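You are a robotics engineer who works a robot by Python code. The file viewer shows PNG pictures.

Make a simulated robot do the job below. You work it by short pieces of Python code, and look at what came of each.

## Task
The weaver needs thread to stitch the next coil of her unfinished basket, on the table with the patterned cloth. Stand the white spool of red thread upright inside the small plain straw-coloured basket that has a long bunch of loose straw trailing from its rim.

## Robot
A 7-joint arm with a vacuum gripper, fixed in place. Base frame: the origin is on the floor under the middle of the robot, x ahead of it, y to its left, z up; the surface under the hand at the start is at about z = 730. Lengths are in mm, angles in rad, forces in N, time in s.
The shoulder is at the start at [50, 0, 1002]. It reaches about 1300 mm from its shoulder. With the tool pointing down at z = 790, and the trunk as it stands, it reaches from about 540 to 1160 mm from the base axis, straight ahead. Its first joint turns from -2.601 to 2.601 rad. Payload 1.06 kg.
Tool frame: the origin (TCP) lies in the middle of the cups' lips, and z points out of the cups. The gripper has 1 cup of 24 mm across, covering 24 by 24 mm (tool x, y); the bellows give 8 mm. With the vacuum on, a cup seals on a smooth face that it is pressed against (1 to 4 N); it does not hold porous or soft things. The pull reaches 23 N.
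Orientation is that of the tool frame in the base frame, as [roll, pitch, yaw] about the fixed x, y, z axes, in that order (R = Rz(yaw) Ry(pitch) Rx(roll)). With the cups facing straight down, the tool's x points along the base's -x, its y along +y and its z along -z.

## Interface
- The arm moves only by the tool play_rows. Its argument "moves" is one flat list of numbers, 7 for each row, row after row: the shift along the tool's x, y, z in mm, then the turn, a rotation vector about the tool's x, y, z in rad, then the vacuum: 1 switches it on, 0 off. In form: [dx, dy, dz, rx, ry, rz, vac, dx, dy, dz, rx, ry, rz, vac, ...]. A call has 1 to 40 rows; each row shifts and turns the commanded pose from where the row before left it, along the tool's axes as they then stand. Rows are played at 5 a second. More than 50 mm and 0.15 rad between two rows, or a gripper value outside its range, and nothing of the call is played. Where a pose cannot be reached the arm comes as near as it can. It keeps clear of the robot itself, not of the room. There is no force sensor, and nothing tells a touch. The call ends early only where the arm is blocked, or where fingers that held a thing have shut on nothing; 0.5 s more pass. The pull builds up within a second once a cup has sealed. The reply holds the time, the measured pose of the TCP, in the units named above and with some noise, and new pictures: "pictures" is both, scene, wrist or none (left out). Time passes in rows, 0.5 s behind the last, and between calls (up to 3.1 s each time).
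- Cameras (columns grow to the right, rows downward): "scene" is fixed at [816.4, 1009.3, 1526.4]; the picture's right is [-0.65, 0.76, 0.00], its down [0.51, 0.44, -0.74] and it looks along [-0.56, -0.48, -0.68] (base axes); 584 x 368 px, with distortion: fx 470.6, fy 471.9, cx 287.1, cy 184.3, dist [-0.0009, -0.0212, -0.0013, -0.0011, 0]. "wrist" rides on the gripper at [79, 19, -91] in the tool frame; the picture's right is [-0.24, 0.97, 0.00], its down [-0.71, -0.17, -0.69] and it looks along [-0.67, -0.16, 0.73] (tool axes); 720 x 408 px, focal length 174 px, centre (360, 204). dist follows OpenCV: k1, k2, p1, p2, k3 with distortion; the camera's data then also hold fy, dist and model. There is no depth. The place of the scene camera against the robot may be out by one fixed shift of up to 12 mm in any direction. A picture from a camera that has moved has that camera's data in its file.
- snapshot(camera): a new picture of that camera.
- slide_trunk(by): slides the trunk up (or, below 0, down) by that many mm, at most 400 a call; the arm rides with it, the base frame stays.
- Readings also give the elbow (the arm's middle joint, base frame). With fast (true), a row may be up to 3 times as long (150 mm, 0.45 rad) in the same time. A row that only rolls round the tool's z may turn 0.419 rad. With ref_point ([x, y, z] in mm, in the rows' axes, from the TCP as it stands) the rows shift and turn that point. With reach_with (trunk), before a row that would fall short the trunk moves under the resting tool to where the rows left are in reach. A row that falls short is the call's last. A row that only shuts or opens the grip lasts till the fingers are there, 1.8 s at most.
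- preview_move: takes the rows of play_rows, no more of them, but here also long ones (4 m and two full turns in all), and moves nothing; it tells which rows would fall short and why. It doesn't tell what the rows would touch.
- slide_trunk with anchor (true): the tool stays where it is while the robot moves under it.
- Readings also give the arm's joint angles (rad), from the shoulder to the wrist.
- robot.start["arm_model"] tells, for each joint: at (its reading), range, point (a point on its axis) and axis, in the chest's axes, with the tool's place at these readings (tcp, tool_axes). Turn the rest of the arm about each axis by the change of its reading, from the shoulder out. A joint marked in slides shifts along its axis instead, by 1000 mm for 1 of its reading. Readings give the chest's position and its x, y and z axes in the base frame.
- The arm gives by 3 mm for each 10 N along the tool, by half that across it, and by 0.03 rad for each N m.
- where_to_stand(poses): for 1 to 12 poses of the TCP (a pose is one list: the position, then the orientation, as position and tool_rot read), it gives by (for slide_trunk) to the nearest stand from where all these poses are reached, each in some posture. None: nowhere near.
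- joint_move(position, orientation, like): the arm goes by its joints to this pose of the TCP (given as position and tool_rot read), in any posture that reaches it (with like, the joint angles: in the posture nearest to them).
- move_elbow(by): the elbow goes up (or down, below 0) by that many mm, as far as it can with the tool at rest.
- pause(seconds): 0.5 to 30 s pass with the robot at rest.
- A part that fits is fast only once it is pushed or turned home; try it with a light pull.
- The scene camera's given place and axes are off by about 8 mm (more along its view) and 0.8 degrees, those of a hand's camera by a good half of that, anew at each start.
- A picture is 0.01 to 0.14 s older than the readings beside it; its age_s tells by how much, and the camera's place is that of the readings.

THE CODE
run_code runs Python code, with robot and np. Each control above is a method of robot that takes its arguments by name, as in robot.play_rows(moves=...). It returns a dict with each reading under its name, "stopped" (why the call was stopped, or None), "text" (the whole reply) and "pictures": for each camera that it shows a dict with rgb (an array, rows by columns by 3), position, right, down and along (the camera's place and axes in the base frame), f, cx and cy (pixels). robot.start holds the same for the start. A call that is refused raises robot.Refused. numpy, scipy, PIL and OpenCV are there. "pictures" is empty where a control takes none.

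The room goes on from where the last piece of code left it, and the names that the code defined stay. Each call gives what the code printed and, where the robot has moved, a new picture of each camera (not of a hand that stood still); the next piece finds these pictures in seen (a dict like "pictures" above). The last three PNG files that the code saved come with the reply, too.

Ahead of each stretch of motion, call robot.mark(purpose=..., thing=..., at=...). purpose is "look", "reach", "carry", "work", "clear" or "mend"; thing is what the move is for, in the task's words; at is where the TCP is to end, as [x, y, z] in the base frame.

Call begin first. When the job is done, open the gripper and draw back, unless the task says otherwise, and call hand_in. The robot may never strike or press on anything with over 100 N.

Request:
begin()

```text
The code runs in /workdir/runs/start0.
time: 0.0
position: [683.8, 334.1, 867.9]
tool_rot: [-3.141, -0.001, 3.141]
joint angles: [-0.485, 1.655, 0.086, 0.155, 0.0, -1.655, 0.485]
elbow: [597.1, 285.7, 1055.1]
trunk travel left (down, up): [-497.0, 213.0]
chest position: [-0.2, -0.3, 1001.5]
chest axes: [[1.0, 0.0, 0.0], [0.0, 1.0, -0.0001], [0.0, 0.0001, 1.0]]
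at 0 s; pictures: scene, wrist
```

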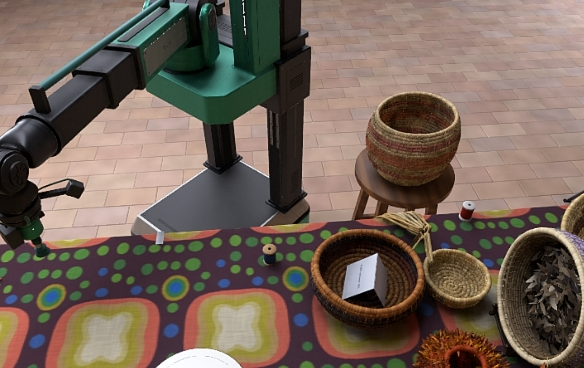

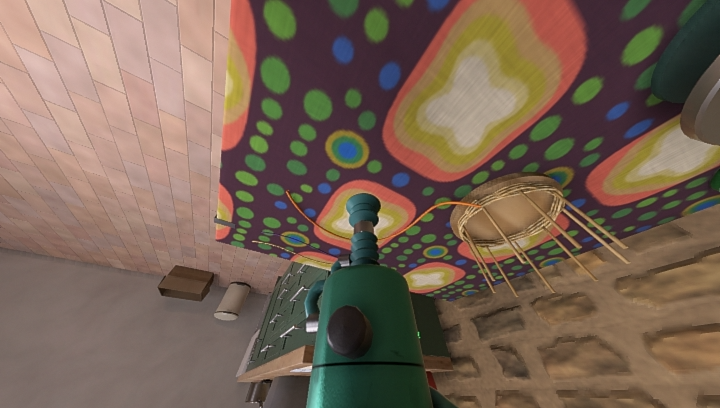

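```python
import numpy as np, cv2
from PIL import Image
s=robot.start
print({k:v for k,v in s.items() if k not in('pictures',)})
for k,p in s['pictures'].items():
    print(k,{a:b for a,b in p.items() if a!='rgb'})
sc=s['pictures']['scene']
im=Image.fromarray(sc['rgb'])
im.resize((1752,1104),Image.LANCZOS).save('a.png')
im.crop((370,180,520,320)).resize((1200,1120),Image.BICUBIC).save('b.png')
```

```text
{'stopped': None, 'text': 'time: 0.0\nposition: [683.8, 334.1, 867.9]\ntool_rot: [-3.141, -0.001, 3.141]\njoint angles: [-0.485, 1.655, 0.086, 0.155, 0.0, -1.655, 0.485]\nelbow: [597.1, 285.7, 1055.1]\ntrunk travel left (down, up): [-497.0, 213.0]\nchest position: [-0.2, -0.3, 1001.5]\nchest axes: [[1.0, 0.0, 0.0], [0.0, 1.0, -0.0001], [0.0, 0.0001, 1.0]]', 'time': 0.0, 'position': [683.8, 334.1, 867.9], 'tool_rot': [-3.141, -0.001, 3.141], 'joint angles': [-0.485, 1.655, 0.086, 0.155, 0.0, -1.655, 0.485], 'elbow': [597.1, 285.7, 1055.1], 'trunk travel left (down, up)': [-497.0, 213.0], 'chest position': [-0.2, -0.3, 1001.5], 'chest axes': [[1.0, 0.0, 0.0], [0.0, 1.0, -0.0001], [0.0, 0.0001, 1.0]], 'arm_model': {'at': [-0.48468, 1.65492, 0.08482, 0.15551, 0.0, -1.65492, 0.48468], 'range': [[-2.56563, 2.56563], [0.66323, 2.40855], [0.0, 0.31416], [0.0, 0.31416], [-2.86234, 2.86234], [-2.00713, 2.00713], [-3.00197, 3.00197]], 'point': [[50.0, -0.1, -129.9], [50.0, -0.1, 0.1], [442.2, 206.4, 37.5], [596.8, 287.8, 52.2], [596.8, 287.8, 52.2], [685.0, 334.3, 60.6], [685.0, 334.3, -4.4]], 'axis': [[0.0, 0.0001, -1.0], [0.4659, -0.8848, -0.0001], [0.8817, 0.4643, 0.0841], [0.8817, 0.4643, 0.0841], [0.8817, 0.4643, 0.0841], [0.4659, -0.8848, -0.0001], [0.0, 0.0001, -1.0]], 'slides': [False, False, True, True, False, False, False], 'tcp': [685.0, 334.3, -132.4], 'tool_axes': [[-1.0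, 0.0, 0.0], [0.0, 1.0, 0.0001], [0.0, 0.0001, -1.0]]}}
scene {'position': array([ 816.4, 1009.3, 1526.4]), 'right': array([-0.6523,  0.7579,  0.    ]), 'down': array([ 0.5137,  0.4421, -0.7353]), 'along': array([-0.5573, -0.4797, -0.6777]), 'f': 470.6, 'cx': 287.1, 'cy': 184.3, 'fy': 471.9, 'dist': array([-0.0009, -0.0212, -0.0013, -0.0011,  0.    ]), 'model': 'radial', 'age_s': 0.036}
wrist {'position': array([606.3, 352.1, 960.8]), 'right': array([2.349e-01, 9.721e-01, 7.000e-04]), 'down': array([ 0.7085, -0.1717,  0.6846]), 'along': array([ 0.6655, -0.1603, -0.7289]), 'f': 174.1, 'cx': 360.0, 'cy': 204.0, 'age_s': 0.026}
at 0 s; pictures: a.png, b.png
```

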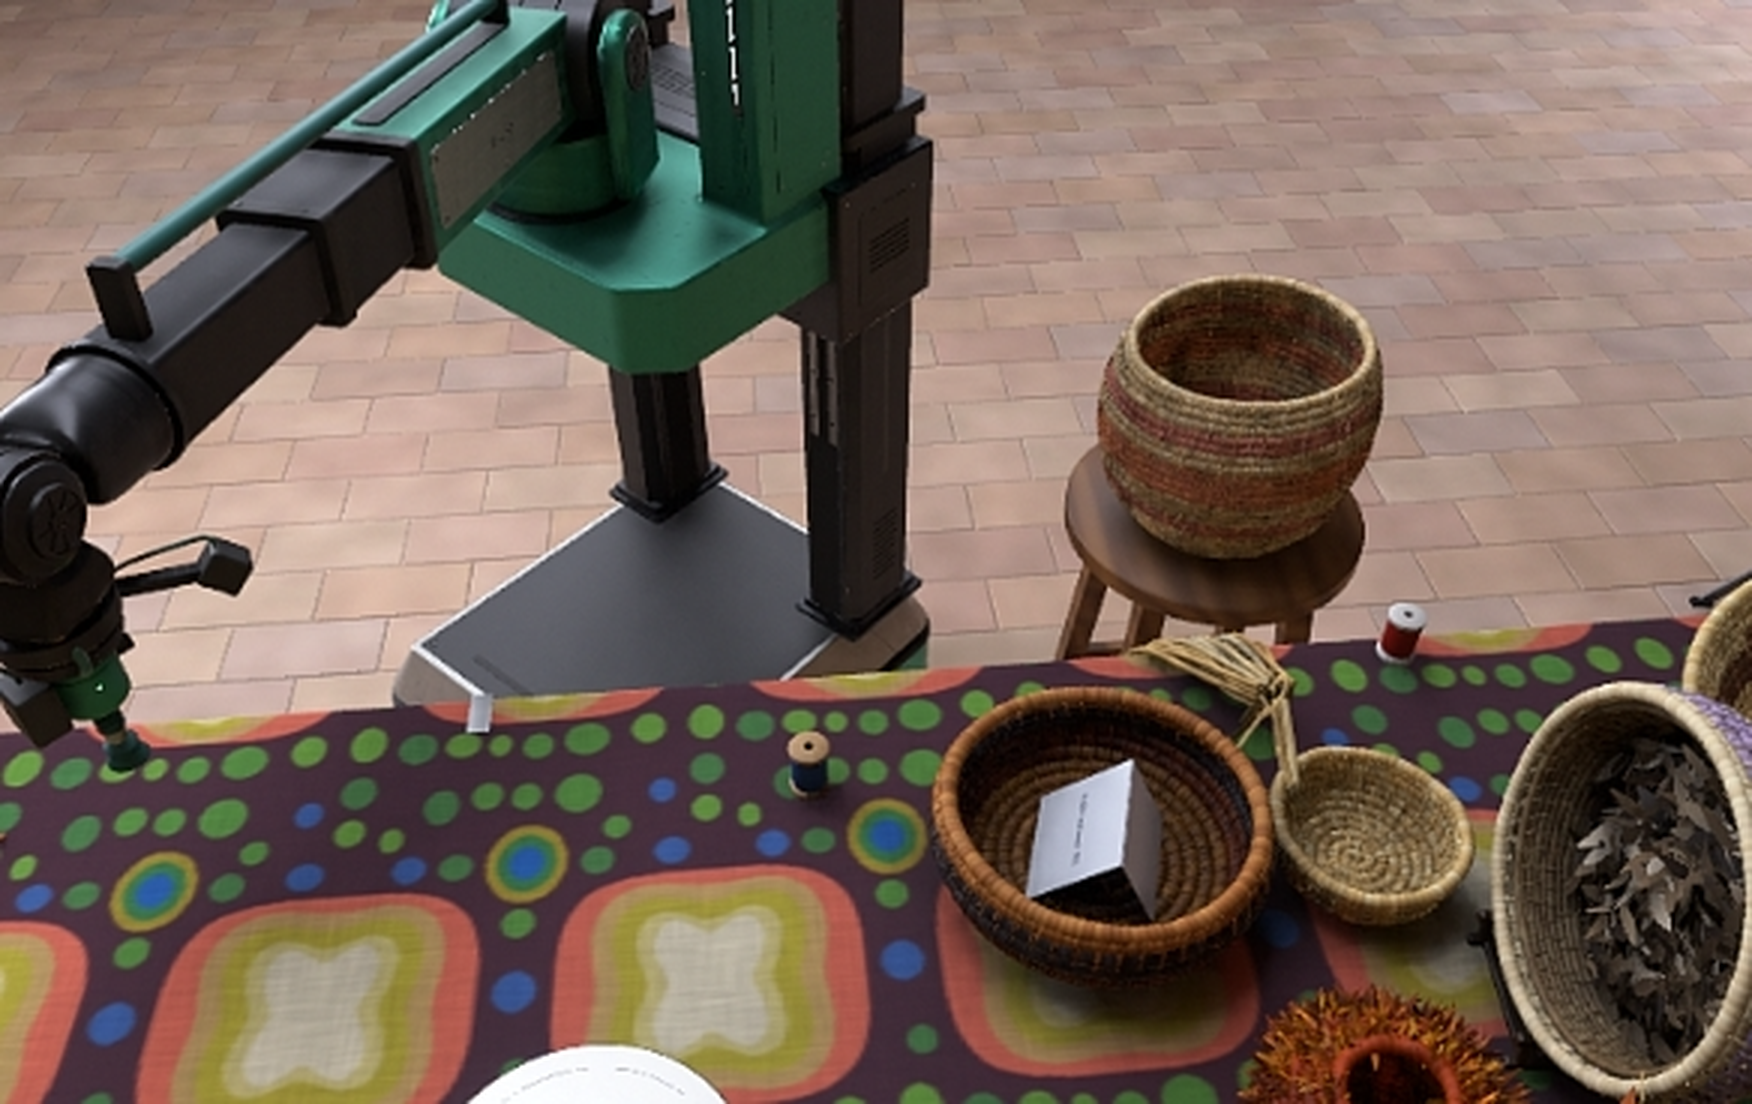

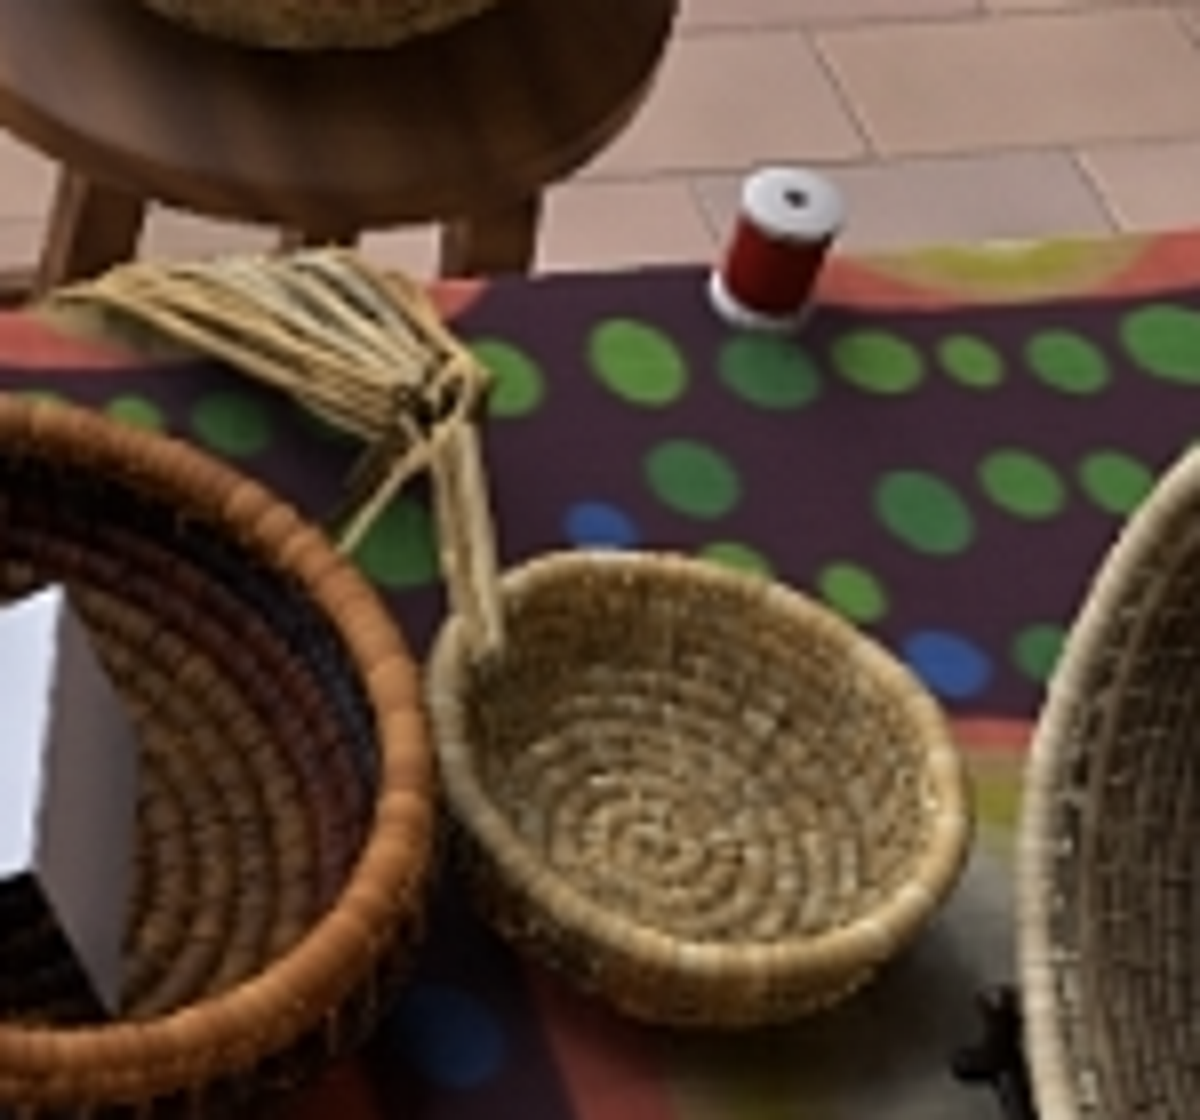

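```python
def ray(p,u,v):
    if 'dist' in p:
        K=np.array([[p['f'],0,p['cx']],[0,p.get('fy',p['f']),p['cy']],[0,0,1]])
        x,y=cv2.undistortPoints(np.array([[[u,v]]],float),K,np.array(p['dist']))[0,0]
    else:
        x=(u-p['cx'])/p['f'];y=(v-p['cy'])/p['f']
    d=np.array(p['along'])+x*np.array(p['right'])+y*np.array(p['down'])
    return np.array(p['position'],float),d/np.linalg.norm(d)
def onz(p,u,v,z):
    o,d=ray(p,u,v);return o+d*(z-o[2])/d[2]
def proj(p,X):
    X=np.atleast_2d(np.array(X,float))-p['position']
    c=np.stack([X@p['right'],X@p['down'],X@p['along']],1)
    K=np.array([[p['f'],0,p['cx']],[0,p.get('fy',p['f']),p['cy']],[0,0,1]])
    return cv2.projectPoints(c,np.zeros(3),np.zeros(3),K,np.array(p.get('dist',np.zeros(5)),float))[0][:,0]
np.set_printoptions(precision=1,suppress=True)
def b(u,v): return 370+u/8-.5,180+v/8-.5
print('spool base',onz(sc,*b(760,290),730))
for z in (770,775,780,785,790): print('top',z,onz(sc,*b(795,199),z),np.linalg.norm(onz(sc,*b(742,199),z)-onz(sc,*b(846,205),z)))
print('basket centre',onz(sc,*b(660,850),738))
for z in (770,780,790,800):
    print(z,[onz(sc,*b(u,v),z) for u,v in((440,700),(960,810),(620,560),(750,970))])
print('edge',[onz(sc,u/3,v/3,730) for u,v in((0,735),(700,685),(1650,620))])
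print('blue spool',onz(sc,808/3,785/3,730))
print('brown',onz(sc,1100/3,820/3,810))
print('tilted',[onz(sc,u/3,v/3,z) for u,v,z in((1630,690,900),(1630,690,950),(1500,880,800),(1520,1050,730),(1480,940,730))])
print('stool basket',[onz(sc,1250/3,340/3,z) for z in (600,700,800)])
print('tcp',proj(sc,s['position'])*3)
w=s['pictures']['wrist']
Image.fromarray(w['rgb']).resize((1800,1020),Image.LANCZOS).save('a.png')
```

```text
spool base [-26.4 829.8 730. ]
top 770 [-23.8 830.7 770. ] 29.010461115587102
top 775 [-18.3 831.9 775. ] 28.81869445035989
top 780 [-12.7 833.1 780. ] 28.626927785132455
top 785 [ -7.2 834.3 785. ] 28.43516111990527
top 790 [ -1.6 835.4 790. ] 28.243394454677897
basket centre [179.4 898.  738. ]
770 [array([199.7, 840.2, 770. ]), array([147. , 952.8, 770. ]), array([129.3, 853.7, 770. ]), array([222.6, 934. , 770. ])]
780 [array([207.8, 842.5, 780. ]), array([155.8, 953.6, 780. ]), array([138.3, 855.7, 780. ]), array([230.4, 935. , 780. ])]
790 [array([216. , 844.7, 790. ]), array([164.7, 954.3, 790. ]), array([147.4, 857.8, 790. ]), array([238.3, 936. , 790. ])]
800 [array([224.1, 847. , 800. ]), array([173.5, 955. , 800. ]), array([156.5, 859.9, 800. ]), array([246.1, 937. , 800. ])]
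edge [array([721.5,  96.7, 730. ]), array([352.4, 449.1, 730. ]), array([-187.4,  972.2,  730. ])]
blue spool [369.1 574.6 730. ]
brown [315.8 774.3 810. ]
tilted [array([ 94.4, 990.9, 900. ]), array([152. , 992.3, 950. ]), array([187.7, 981.2, 800. ]), array([ 237.1, 1036.6,  730. ]), array([179.8, 986.9, 730. ])]
stool basket [array([-513.6,  458.3,  600. ]), array([-370.1,  517.8,  700. ]), array([-226.5,  577.3,  800. ])]
tcp [[150.4 749.4]]
at 0 s; pictures: a.png
```

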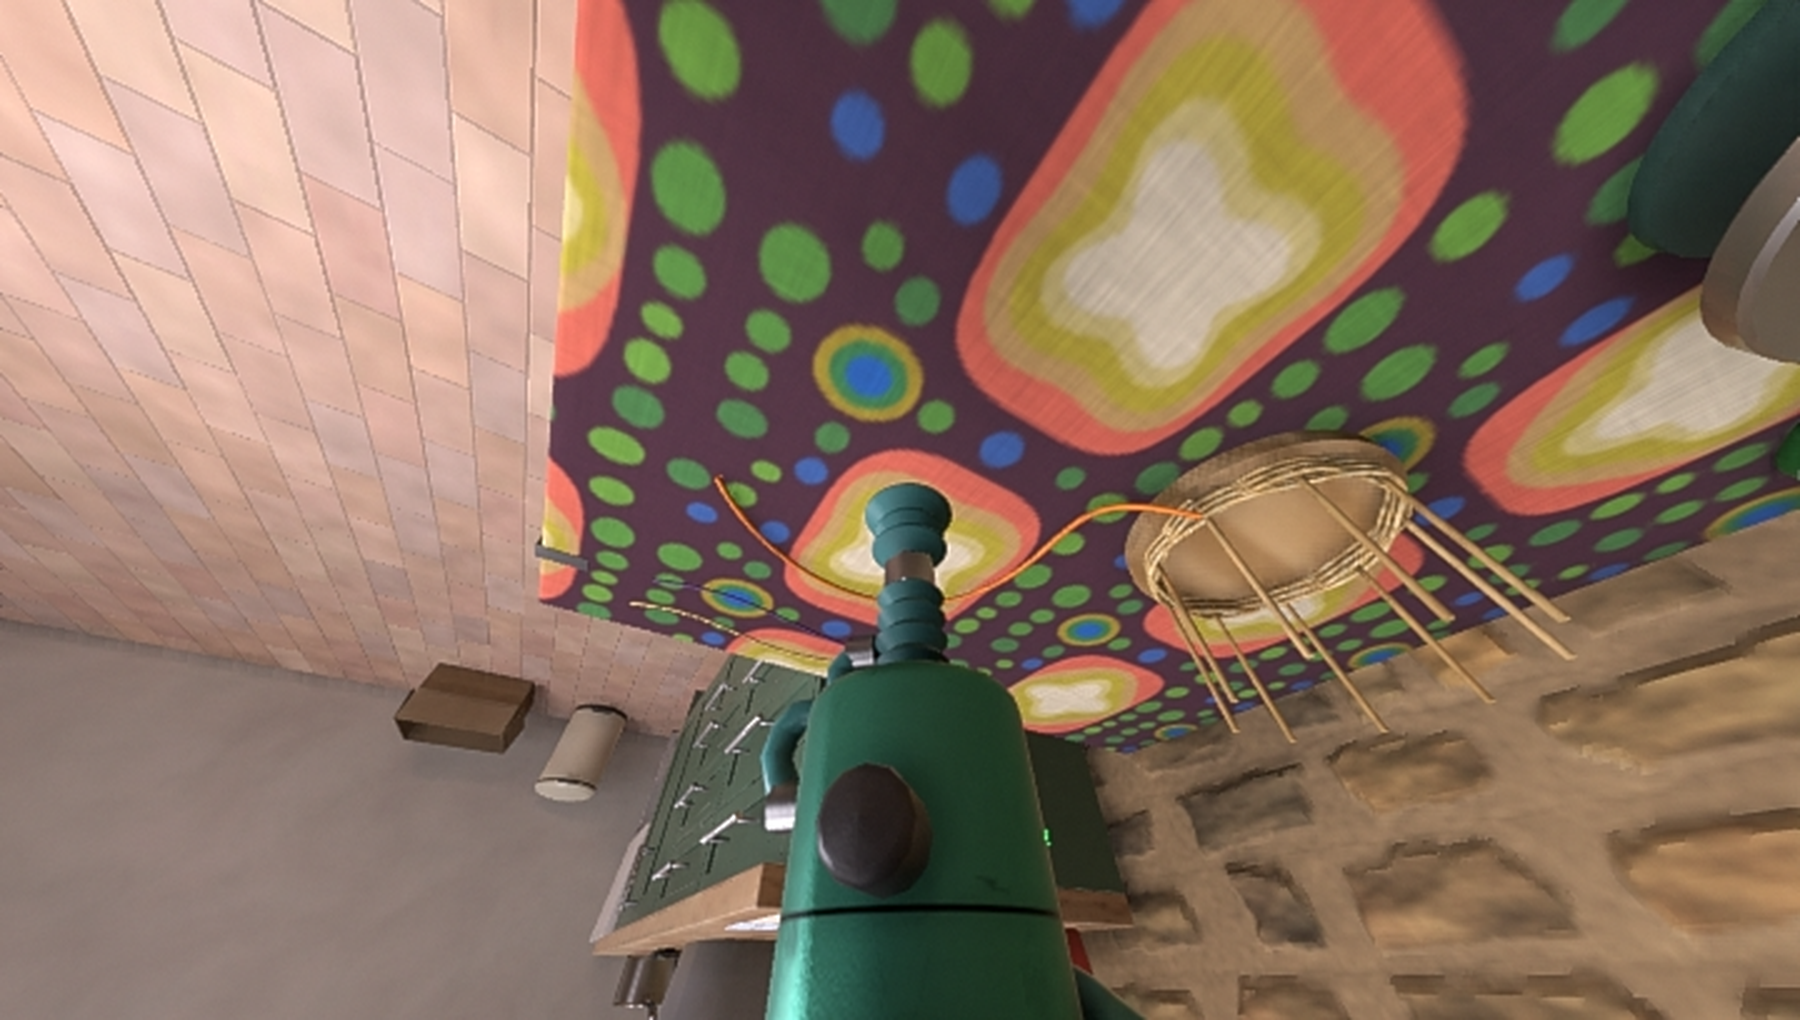

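```python
from scipy.spatial.transform import Rotation as Rot
def Rdown(yaw): return Rot.from_euler('z',yaw)*Rot.from_matrix(np.diag([-1.,1,-1]))
cmd={'p':np.array([684.8,334.0,869.0]),'R':Rdown(0)}
def rows_for(poses,vac):
    p,R=cmd['p'].copy(),cmd['R'];out=[]
    for i,(q,Q) in enumerate(poses):
        d=R.inv().apply(np.array(q)-p);r=(R.inv()*Q).as_rotvec()
        assert np.linalg.norm(d)<=50 and np.linalg.norm(r)<=.15,(d,r)
        out+=[*map(float,d),*map(float,r),vac[i] if hasattr(vac,'__len__') else vac];p,R=np.array(q,float),Q
    return out
def bez(ctrl,yaw0,yaw1,n,ease=True):
    ctrl=np.array(ctrl,float)
    def B(t):
        c=ctrl.copy()
        while len(c)>1:c=c[:-1]*(1-t)+c[1:]*t
        return c[0]
    ts=np.linspace(0,1,400);P=np.array([B(t) for t in ts])
    L=np.r_[0,np.cumsum(np.linalg.norm(np.diff(P,axis=0),axis=1))];L/=L[-1]
    v=np.minimum(1,np.minimum(np.arange(n)+.7,n-np.arange(n)-.3)/3) if ease else np.ones(n)
    S=np.cumsum(v)/v.sum()
    return [(B(np.interp(x,L,ts)),Rdown(yaw0+(yaw1-yaw0)*x)) for x in S]
log=[]
def go(poses,vac,pictures='both'):
    r=robot.play_rows(moves=rows_for(poses,vac),pictures=pictures)
    cmd['p'],cmd['R']=np.array(poses[-1][0],float),poses[-1][1]
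    log.append(r);print(r['text'],r['stopped']);return r
P=bez([cmd['p'],[500,620,915],[170,760,905]],0,1.0,17)
print(robot.preview_move(moves=rows_for(P+bez([[170,760,905],[-24,830,880],[-24,830,770]],1.0,1.17,10),0))['text'])
robot.mark(purpose='reach',thing='white spool of red thread',at=[-24,830,770])
r1=go(P,0)
Image.fromarray(r1['pictures']['wrist']['rgb']).resize((1800,1020),Image.LANCZOS).save('a.png')
Image.fromarray(r1['pictures']['scene']['rgb']).resize((1752,1104),Image.LANCZOS).save('b.png')
```

```text
every row is in reach
time: 4.0
position: [169.0, 761.4, 905.3]
tool_rot: [-3.138, 0.003, -2.142]
joint angles: [-1.417, 1.695, 0.119, 0.178, -0.003, -1.695, 0.417]
elbow: [151.0, 664.3, 1087.1]
joints allow a turn about the tool's z of: [2.443, -3.316]
trunk travel left (down, up): [-497.0, 213.0]
chest position: [-0.2, -0.2, 1001.5]
chest axes: [[1.0, 0.0, 0.0], [0.0, 1.0, -0.0002], [0.0, 0.0002, 1.0]] None
at 4 s; pictures: scene, wrist, a.png, b.png
```

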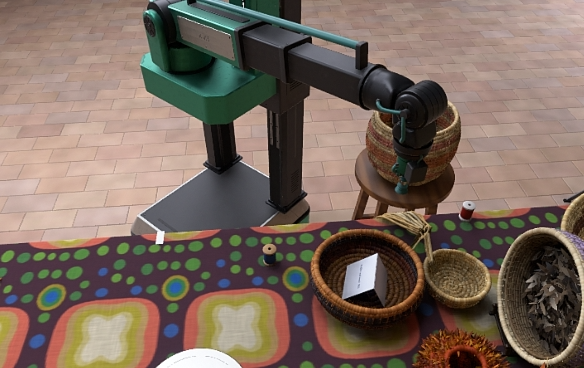

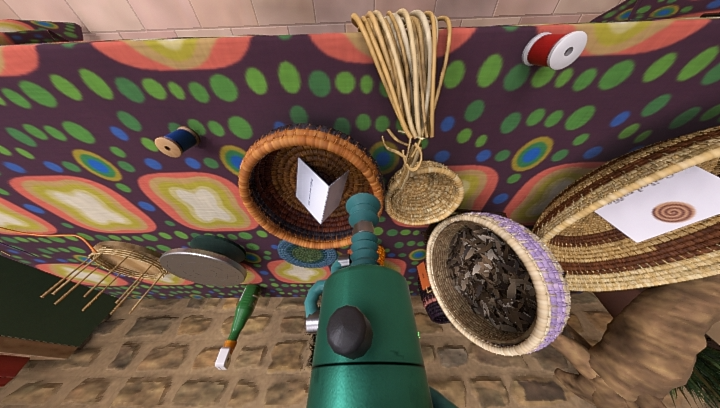

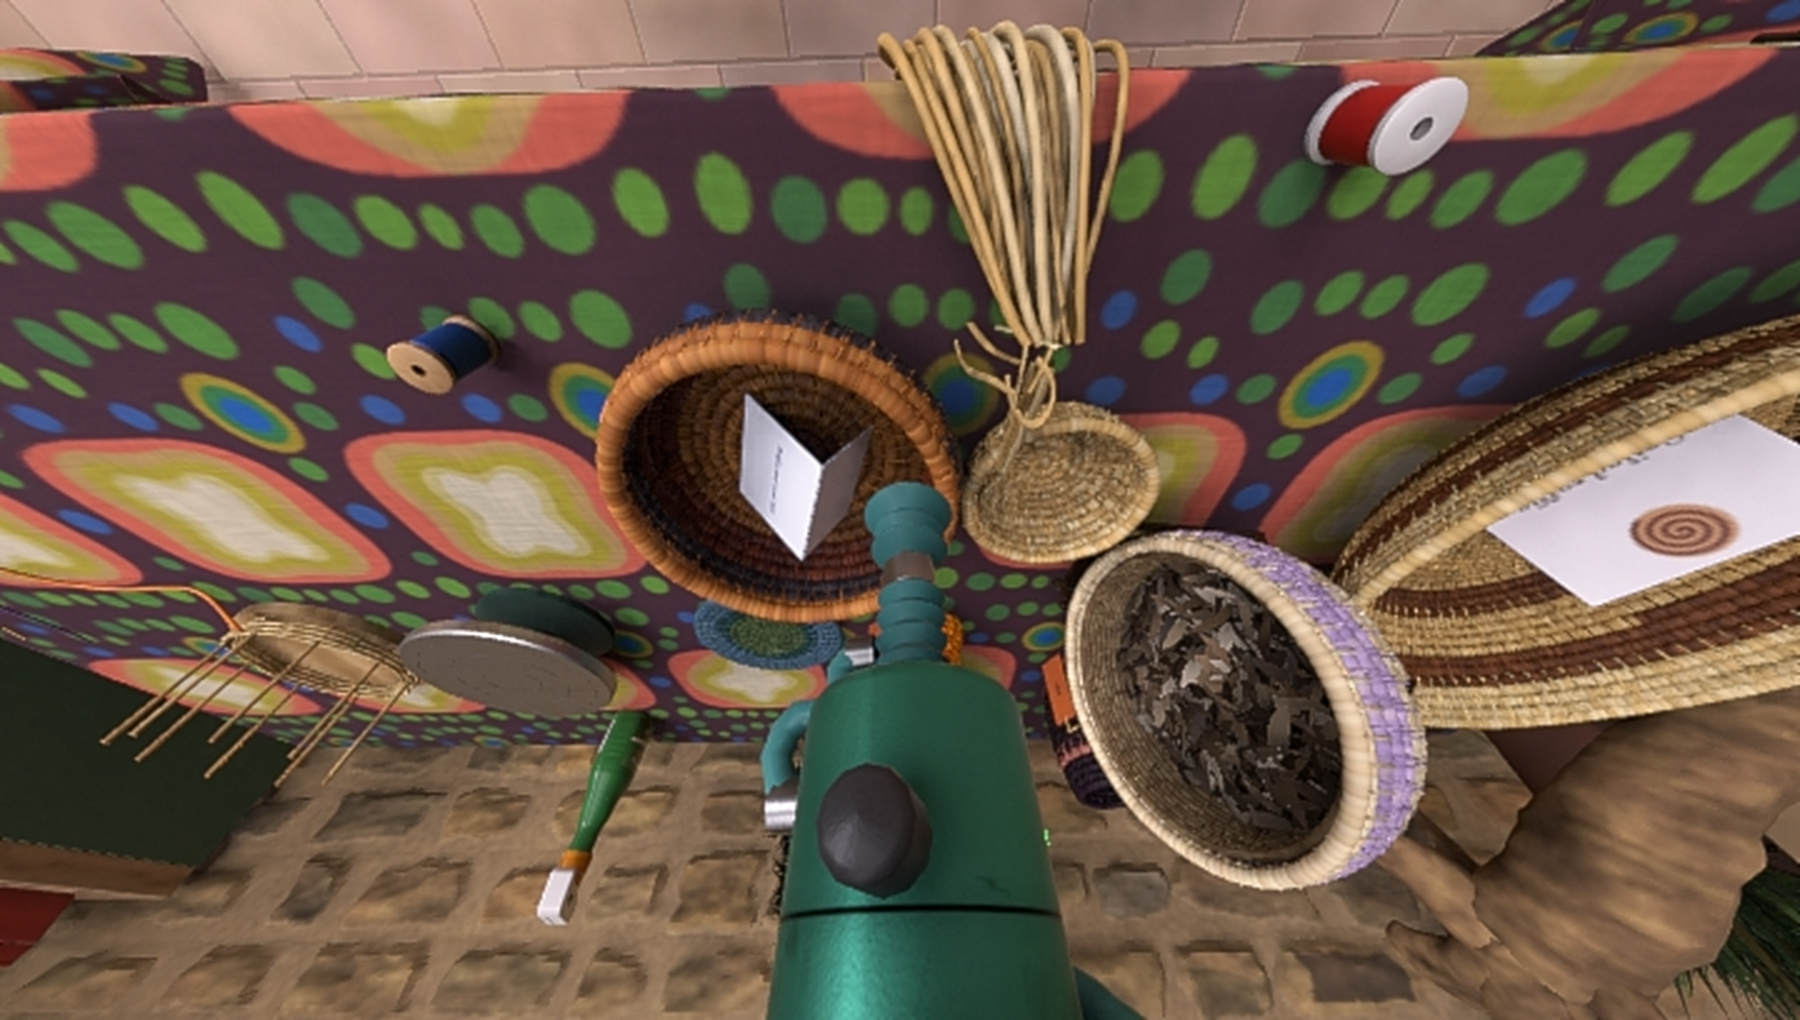

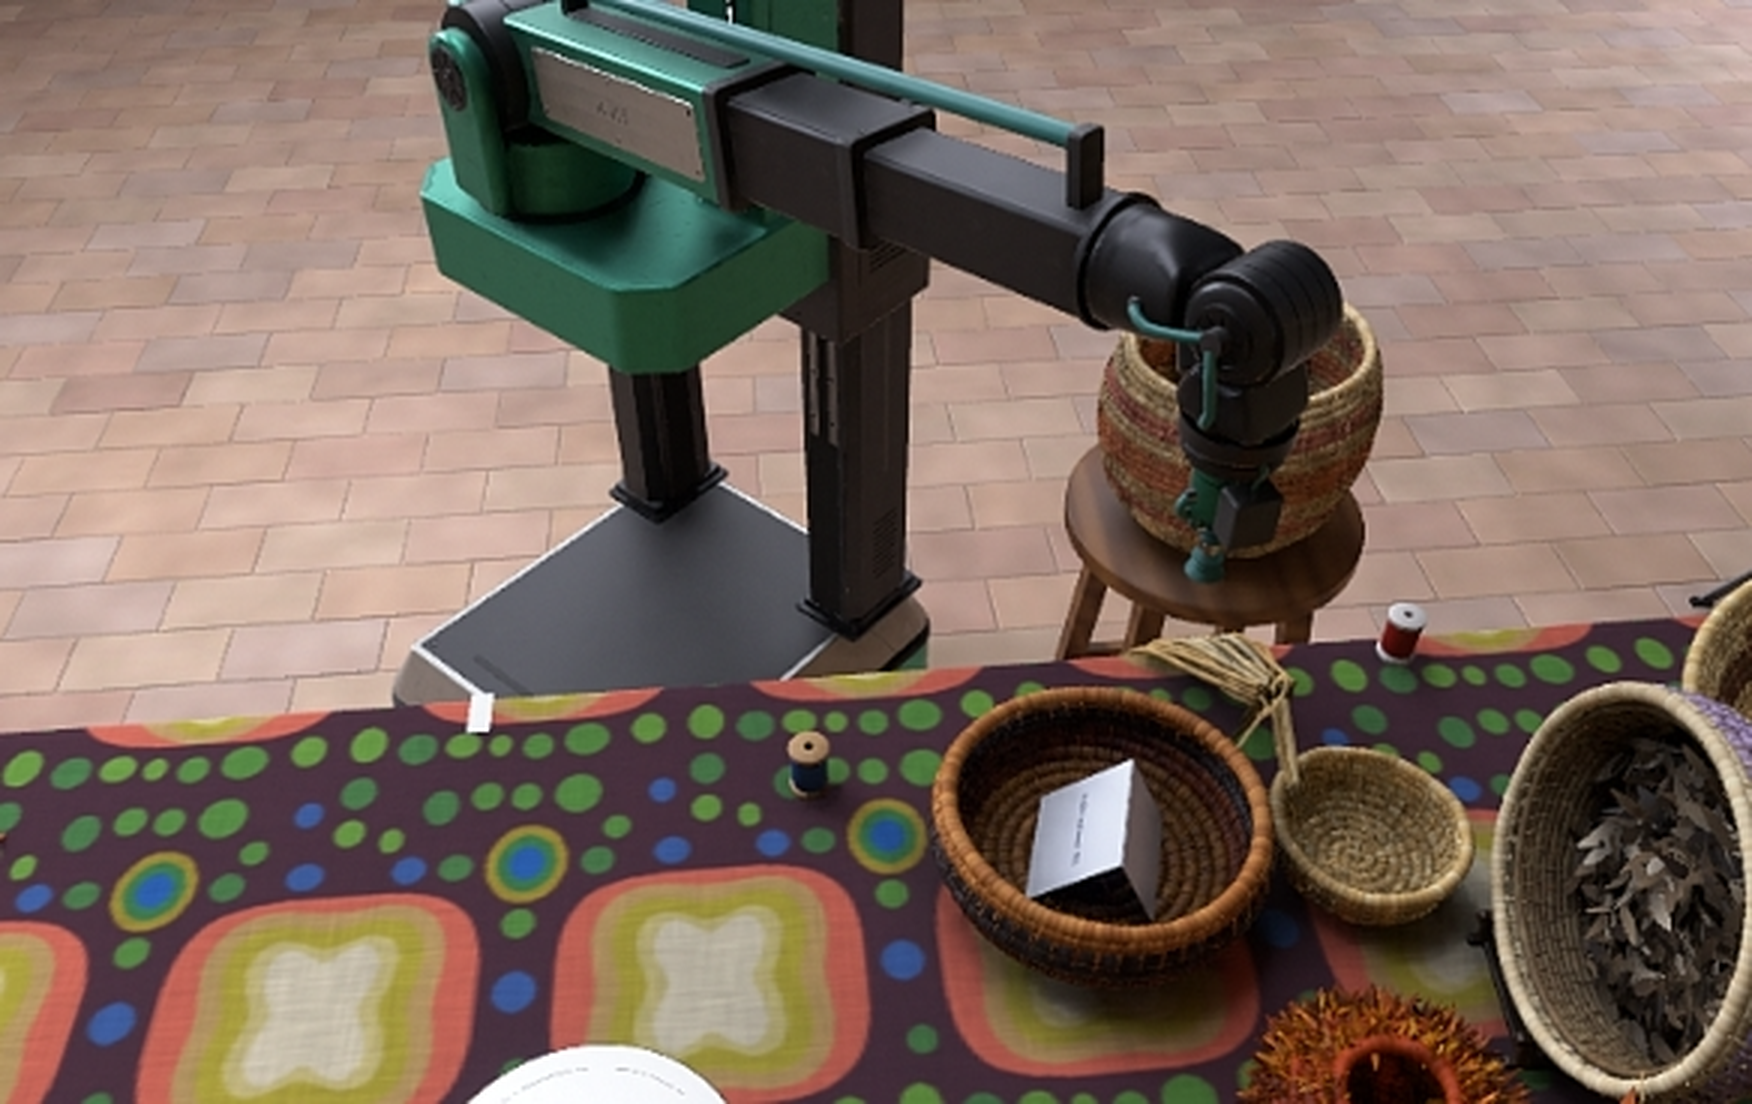

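```python
w1=seen['wrist'];s1=seen['scene']
def tri(*obs):
    A=np.zeros((3,3));B=np.zeros(3);rs=[ray(*o) for o in obs]
    for o,d in rs:
        M=np.eye(3)-np.outer(d,d);A+=M;B+=M@o
    X=np.linalg.solve(A,B);return X,[round(float(np.linalg.norm(np.cross(X-o,d))),1) for o,d in rs]
W=lambda u,v:(u/2.5-.5,v/2.5-.5)
S=lambda u,v:(u/3-.5,v/3-.5)
pairs={'spool':((1421,127),(1407,614)),'blue':((418,369),(808,746)),'bdot':((1119,309),(1335,738)),'ring':((242,412),(526,864)),'b2':((297,333),(662,790)),'b3':((382,409),(771,843)),'g':((1224,177),(1349,675)),'g2':((1187,276),(1369,719)),'g3':((1277,306),(1456,731)),'g4':((1541,187),(1549,668)),'card':((821,464),(1131,760)),'card2':((803,559),(1122,868)),'bc':((1037,482),(1358,858))}
for k,(a,c) in pairs.items(): print(k,*tri((w1,*W(*a)),(s1,*S(*c))),onz(w1,*W(*a),730),onz(s1,*S(*c),730))
print(proj(s1,r1['position'])*3,proj(w1,r1['position']))
def crop(p,box,k,name):
    Image.fromarray(p['rgb']).crop(box).resize(((box[2]-box[0])*k,(box[3]-box[1])*k),Image.BICUBIC).save(name)
crop(w1,(330,120,490,260),8,'a.png');crop(w1,(510,15,600,85),12,'b.png');crop(s1,(370,110,450,210),10,'c.png')
```

```text
spool [ -4.4 836.6 793.9] [5.1, 5.1] [-47.3 883.4 730. ] [-68.3 820.3 730. ]
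blue [370.4 582.3 773.6] [7.0, 7.0] [416.7 567.4 730. ] [342.6 549.  730. ]
bdot [ 92.6 843.4 745.1] [7.3, 7.3] [ 86.5 858.6 730. ] [ 86.2 836.1 730. ]
ring [543.  479.  730.9] [3.6, 3.6] [541.3 483.  730. ] [541.7 474.  730. ]
b2 [441.3 504.9 731. ] [5.4, 5.4] [439.  510.9 730. ] [439.2 497.8 730. ]
b3 [429.7 583.3 753.4] [14.3, 14.3] [470.5 553.4 730. ] [421.8 587.1 730. ]
g [ 33.2 822.9 748.7] [6.8, 6.8] [ 21.5 837.8 730. ] [ 22.3 815.3 730. ]
g2 [ 60.6 853.4 746. ] [7.0, 7.0] [ 52.  869.4 730. ] [ 53.1 846.8 730. ]
g3 [ 32.2 904.9 746.5] [5.1, 5.1] [ 22.5 923.1 730. ] [ 22.1 900.7 730. ]
g4 [-65.3 931.6 751.1] [3.1, 3.1] [-84.4 954.2 730. ] [-84.6 928.9 730. ]
card [251.7 767.  801.3] [9.3, 9.3] [298.6 800.9 730. ] [200.6 734.  730. ]
card2 [326.5 807.9 800.9] [8.5, 8.5] [400.9 855.6 730. ] [282.9 779.9 730. ]
bc [188.8 904.6 757.6] [6.2, 6.2] [194.7 934.7 730. ] [172.1 896.8 730. ]
[[1228.4  575.6]] [[358.7 199.7]]
at 4 s; pictures: a.png, b.png, c.png
```

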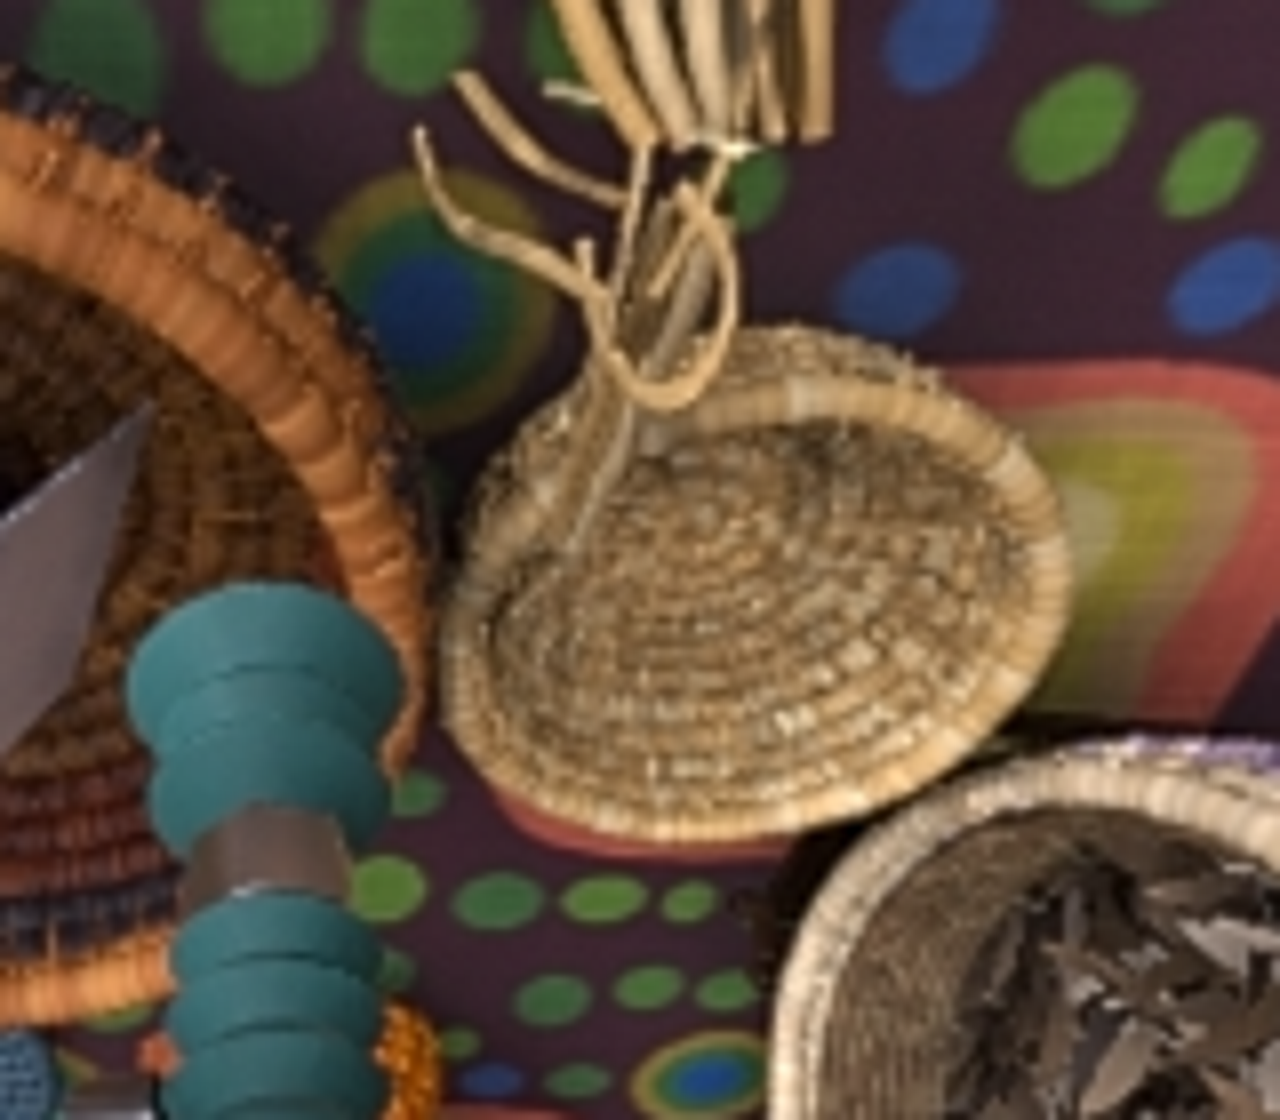

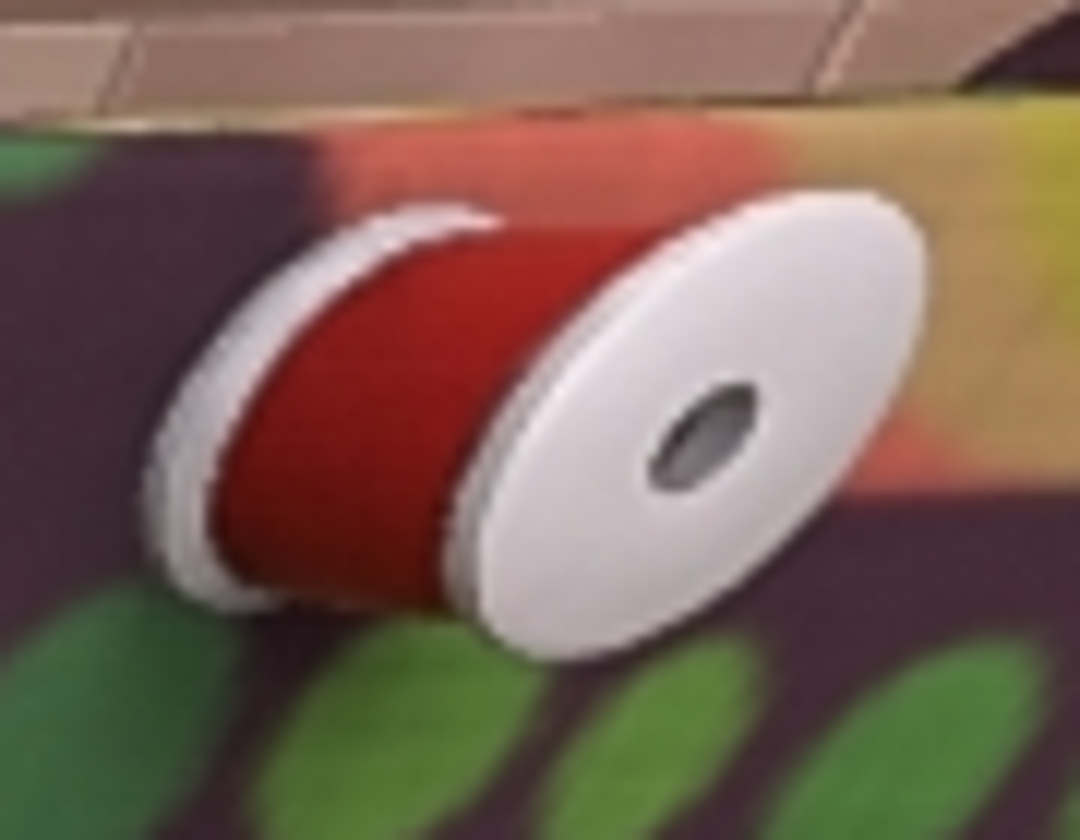

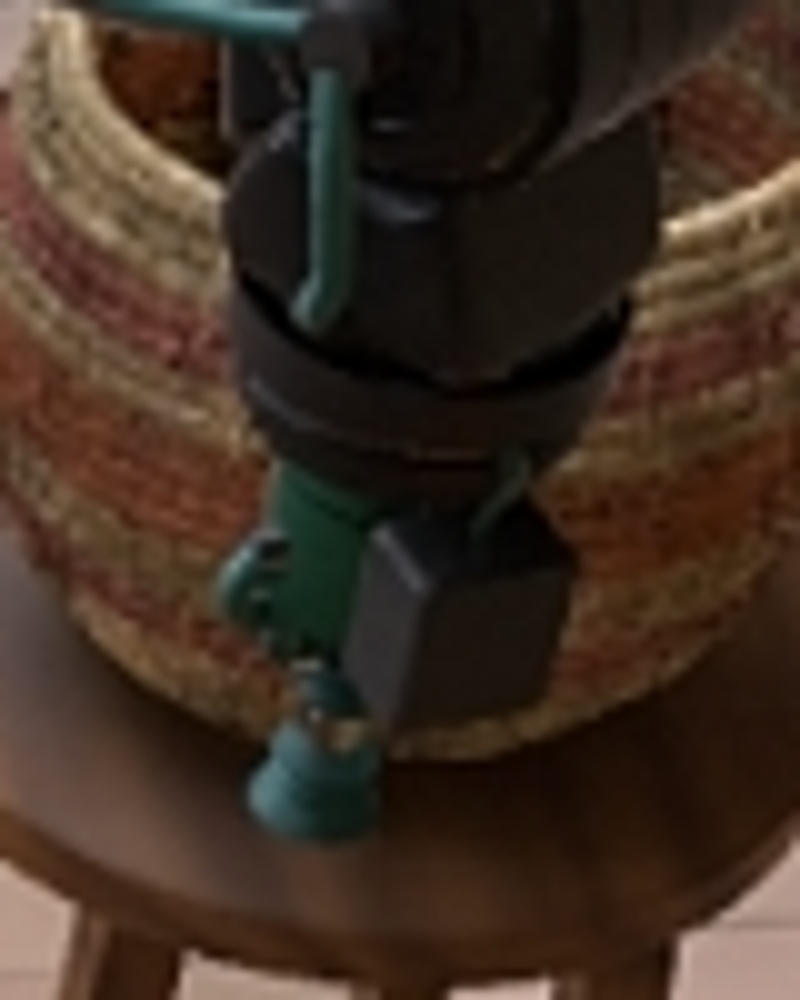

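```python
sn=[robot.snapshot(camera='wrist') for i in range(4)]
print(sn[0].keys()); 
for x in sn: print(x['text'],x['pictures']['wrist']['position'])
def rect(p,z=730,x0=-250,x1=950,y0=50,y1=1250,res=1):
    xs,ys=np.meshgrid(np.arange(x0,x1,res),np.arange(y0,y1,res))
    X=np.stack([xs.ravel(),ys.ravel(),np.full(xs.size,z)],1)-p['position']
    c=np.stack([X@p['right'],X@p['down'],X@p['along']],1)
    x=c[:,0]/c[:,2];y=c[:,1]/c[:,2]
    if 'dist' in p:
        k1,k2,p1,p2,_=p['dist'];r2=x*x+y*y;f=1+k1*r2+k2*r2*r2
        x,y=x*f+2*p1*x*y+p2*(r2+2*x*x),y*f+p1*(r2+2*y*y)+2*p2*x*y
    u=x*p['f']+p['cx'];v=y*p.get('fy',p['f'])+p['cy'];u[c[:,2]<5]=-99
    return cv2.remap(p['rgb'],u.reshape(xs.shape).astype('f4'),v.reshape(xs.shape).astype('f4'),cv2.INTER_CUBIC)
def dots(p,z=730,maxd=520):
    im=rect(p,z);h=cv2.cvtColor(cv2.GaussianBlur(im,(0,0),1),cv2.COLOR_RGB2HSV)
    m=((h[...,0]>35)&(h[...,0]<120)&(h[...,1]>70)&(h[...,2]>50)).astype('u1')
    n,l,st,ce=cv2.connectedComponentsWithStats(m);out=[]
    for i in range(1,n):
        x,y,ww,hh,a=st[i]
        if 130<a<1600 and .7<ww/hh<1.4 and a/(ww*hh)>.7:
            X=np.array([ce[i][0]-250,ce[i][1]+50,z])
            if 'dist' in p or np.linalg.norm(X-p['position'])<maxd:
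                out.append((X,proj(p,X)[0],a));cv2.circle(im,(int(ce[i][0]),int(ce[i][1])),3,(255,0,0),-1)
    return out,im
D={};ims=[]
for k,p in (('s',s1),('w0',w),('w1',w1)):
    D[k],im=dots(p);ims.append(im);print(k,len(D[k]))
Image.fromarray(np.hstack(ims)).resize((2100,700)).save('a.png')
```

```text
dict_keys(['stopped', 'text', 'taken', 'pictures'])
taken [109.2 705.9 995.7]
taken [109.2 705.9 995.7]
taken [109.2 705.9 995.7]
taken [109.2 705.9 995.7]
s 79
w0 53
w1 64
at 4 s; pictures: none, as the robot has not moved
```

View /workdir/runs/start0/a.png

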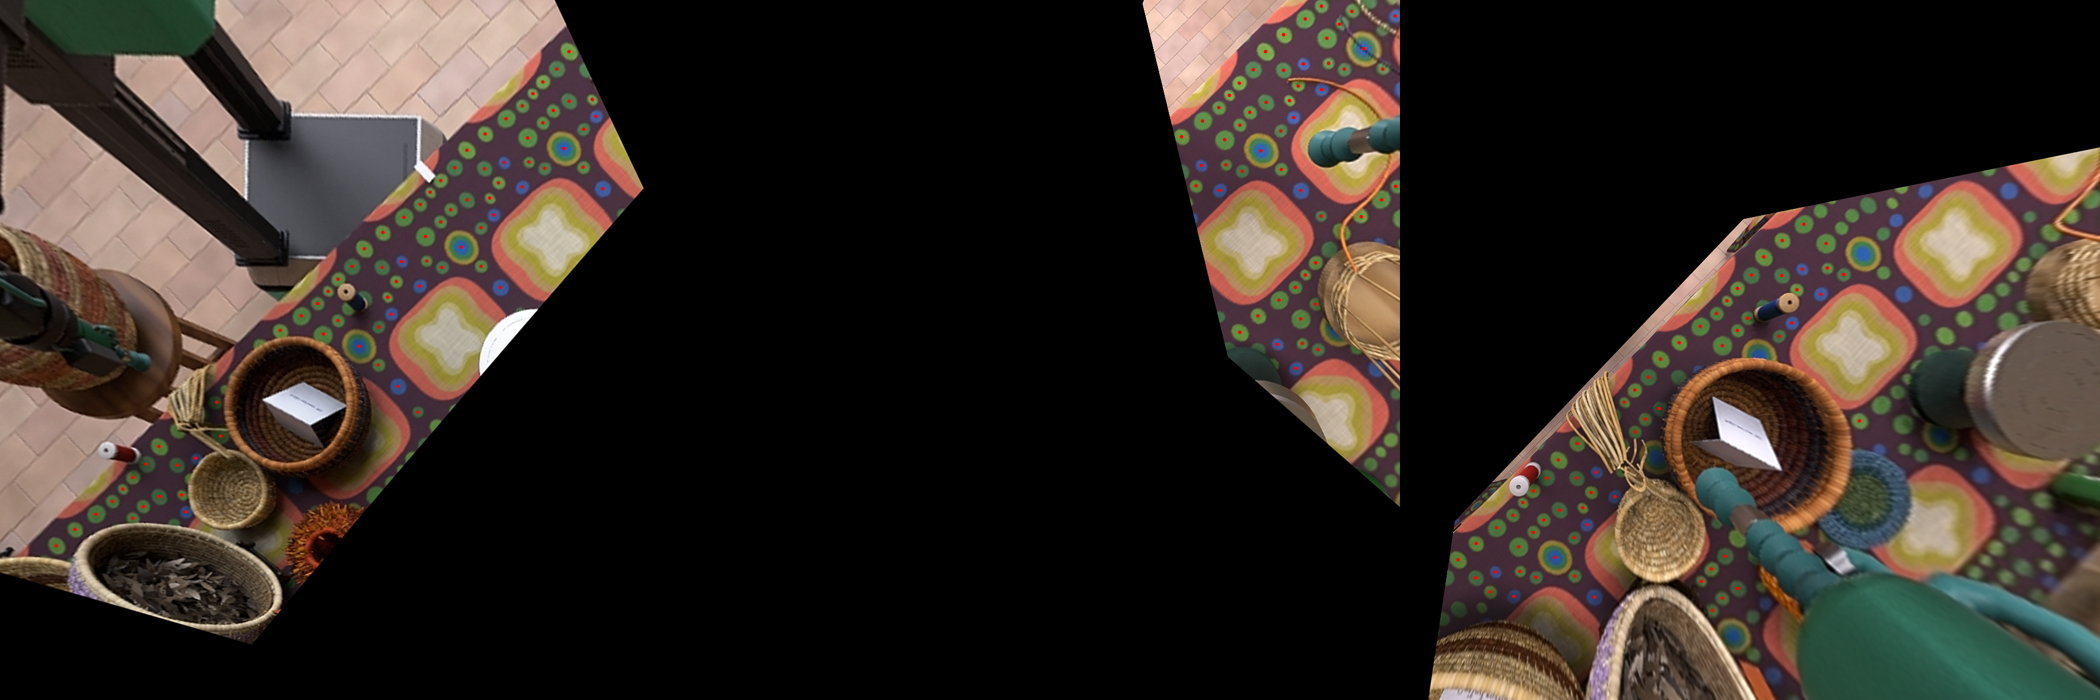

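```python
from scipy.optimize import least_squares
def adj(p,x):
    M=np.stack([p['right'],p['down'],p['along']],1);q=dict(p)
    q['position']=p['position']+M@x[:3];M2=M@Rot.from_rotvec(x[3:6]).as_matrix()
    q['right'],q['down'],q['along']=M2.T;return q
views={'w0':w,'w1':w1}
def match(ka,kb,fa,fb,th):
    A=np.array([fa(d) for d in D[ka]]);B=np.array([fb(d) for d in D[kb]]);o=[]
    for i,a in enumerate(A):
        dd=np.linalg.norm(B-a,axis=1);j=dd.argmin()
        if dd[j]<th and .6<D[ka][i][2]/D[kb][j][2]<1.6:o.append((ka,D[ka][i][1],kb,D[kb][j][1]))
    return o
M=match('s','w1',lambda d:d[0]+[0,23-d[0][0]*.025,0],lambda d:d[0],9)+match('s','w0',lambda d:d[0]+[-4,3,0],lambda d:d[0],9)
print(len(M))
tcp_s=[(np.array(s['position']),S(126,757)),(np.array(r1['position']),(370+31.4-.5,110+80.2-.5))]
cup_px=np.array([330+266/8-.5,120+684/8-.5])
tcp_w={'w0':np.array(s['position']),'w1':np.array(r1['position'])}
def cams(x):
    c={'s':adj(s1,x[:6])}
    for i,(k,p) in enumerate(views.items()): c[k]=adj(adj(p,x[6:12]),x[13+6*i:19+6*i])
    return c
def res(x):
    c=cams(x);r=[]
    for ka,a,kb,b_ in M:
        r+=list((proj(c[ka],onz(c[kb],*b_,x[12]))[0]-a)/.4)
    for X,u in tcp_s:r+=list((proj(c['s'],X)[0]-u)/.7)
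    for k,X in tcp_w.items():r+=list((proj(c[k],X)[0]-cup_px)/1.2)
    r+=list(x[:3]/10)+list(x[3:6]/.012)+list(x[6:9]/4)+list(x[9:12]/.007)+[(x[12]-730)/6]
    r+=list(x[13:]/np.tile([.5,.5,.5,.002,.002,.002],len(views)))
    return np.array(r)
def fit():
    x0=np.zeros(13+6*len(views));x0[12]=730
    f=least_squares(res,x0,loss='soft_l1',x_scale='jac');x=f.x
    sd=np.sqrt(np.diag(np.linalg.inv(f.jac.T@f.jac)))
    print('cost',f.cost,len(f.fun),'scene',x[:3],np.degrees(x[3:6]),'wrist',x[6:9],np.degrees(x[9:12]),sd[6:9],'z',x[12],sd[12]);return x,cams(x)
x,C=fit()
for k,(a,c) in pairs.items(): print(k,*tri((C['w1'],*W(*a)),(C['s'],*S(*c))))
print([proj(C[k],X)[0]-cup_px for k,X in tcp_w.items()],[proj(C['s'],X)[0]-u for X,u in tcp_s])
```

```text
57
cost 12.875261007598947 147 scene [ 2.7  2.4 -4. ] [0.1 0.8 0.7] wrist [-2.1 -5.6 -3.3] [0.1 0.2 0.4] [0.8 1.1 1.3] z 729.9017266252807 1.2014822199532649
spool [-25.1 850.  773. ] [0.3, 0.3]
blue [359.7 585.1 772.2] [0.0, 0.0]
bdot [ 82.8 853.5 730.3] [0.1, 0.1]
ring [531.3 479.9 727.9] [0.9, 0.9]
b2 [429.6 507.6 729.4] [0.2, 0.2]
b3 [419.4 585.4 751. ] [20.8, 20.8]
g [ 17.5 833.6 729.4] [0.2, 0.2]
g2 [ 48.4 864.8 729.2] [0.3, 0.3]
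g3 [ 18.7 919.3 729.3] [0.0, 0.0]
g4 [-87.2 949.9 730.6] [0.6, 0.6]
card [246.7 771.1 795.9] [0.0, 0.0]
card2 [323.1 811.7 795.6] [0.1, 0.1]
bc [185.  914.5 747.7] [0.9, 0.9]
[array([ 0.2, -0.5]), array([-1.1,  2.5])] [array([1. , 0.3]), array([-0., -0.])]
at 4 s; pictures: none, as the robot has not moved
```

```python
robot.mark(purpose='reach',thing='white spool of red thread',at=[-25,850,770])
r2=go(bez([cmd['p'],[40,820,895],[-25,850,870],[-25,850,800]],1.0,0.9,9),0)
w2=seen['wrist'];s2=seen['scene']
Image.fromarray(w2['rgb']).resize((1800,1020),Image.LANCZOS).save('a.png')
crop(w2,(320,130,410,230),10,'b.png');crop(s2,(435,160,515,235),12,'c.png')
```

```text
time: 6.1
position: [-22.6, 850.7, 800.1]
tool_rot: [-3.139, 0.0, -2.24]
joint angles: [-1.656, 1.562, 0.159, 0.215, -0.002, -1.564, 0.756]
elbow: [-16.2, 750.1, 995.5]
joints allow a turn about the tool's z of: [2.094, -3.665]
trunk travel left (down, up): [-497.0, 213.0]
chest position: [-0.3, -0.2, 1001.5]
chest axes: [[1.0, 0.0, 0.0001], [0.0, 1.0, -0.0002], [-0.0001, 0.0002, 1.0]] None
at 6 s; pictures: scene, wrist, a.png, b.png, c.png
```

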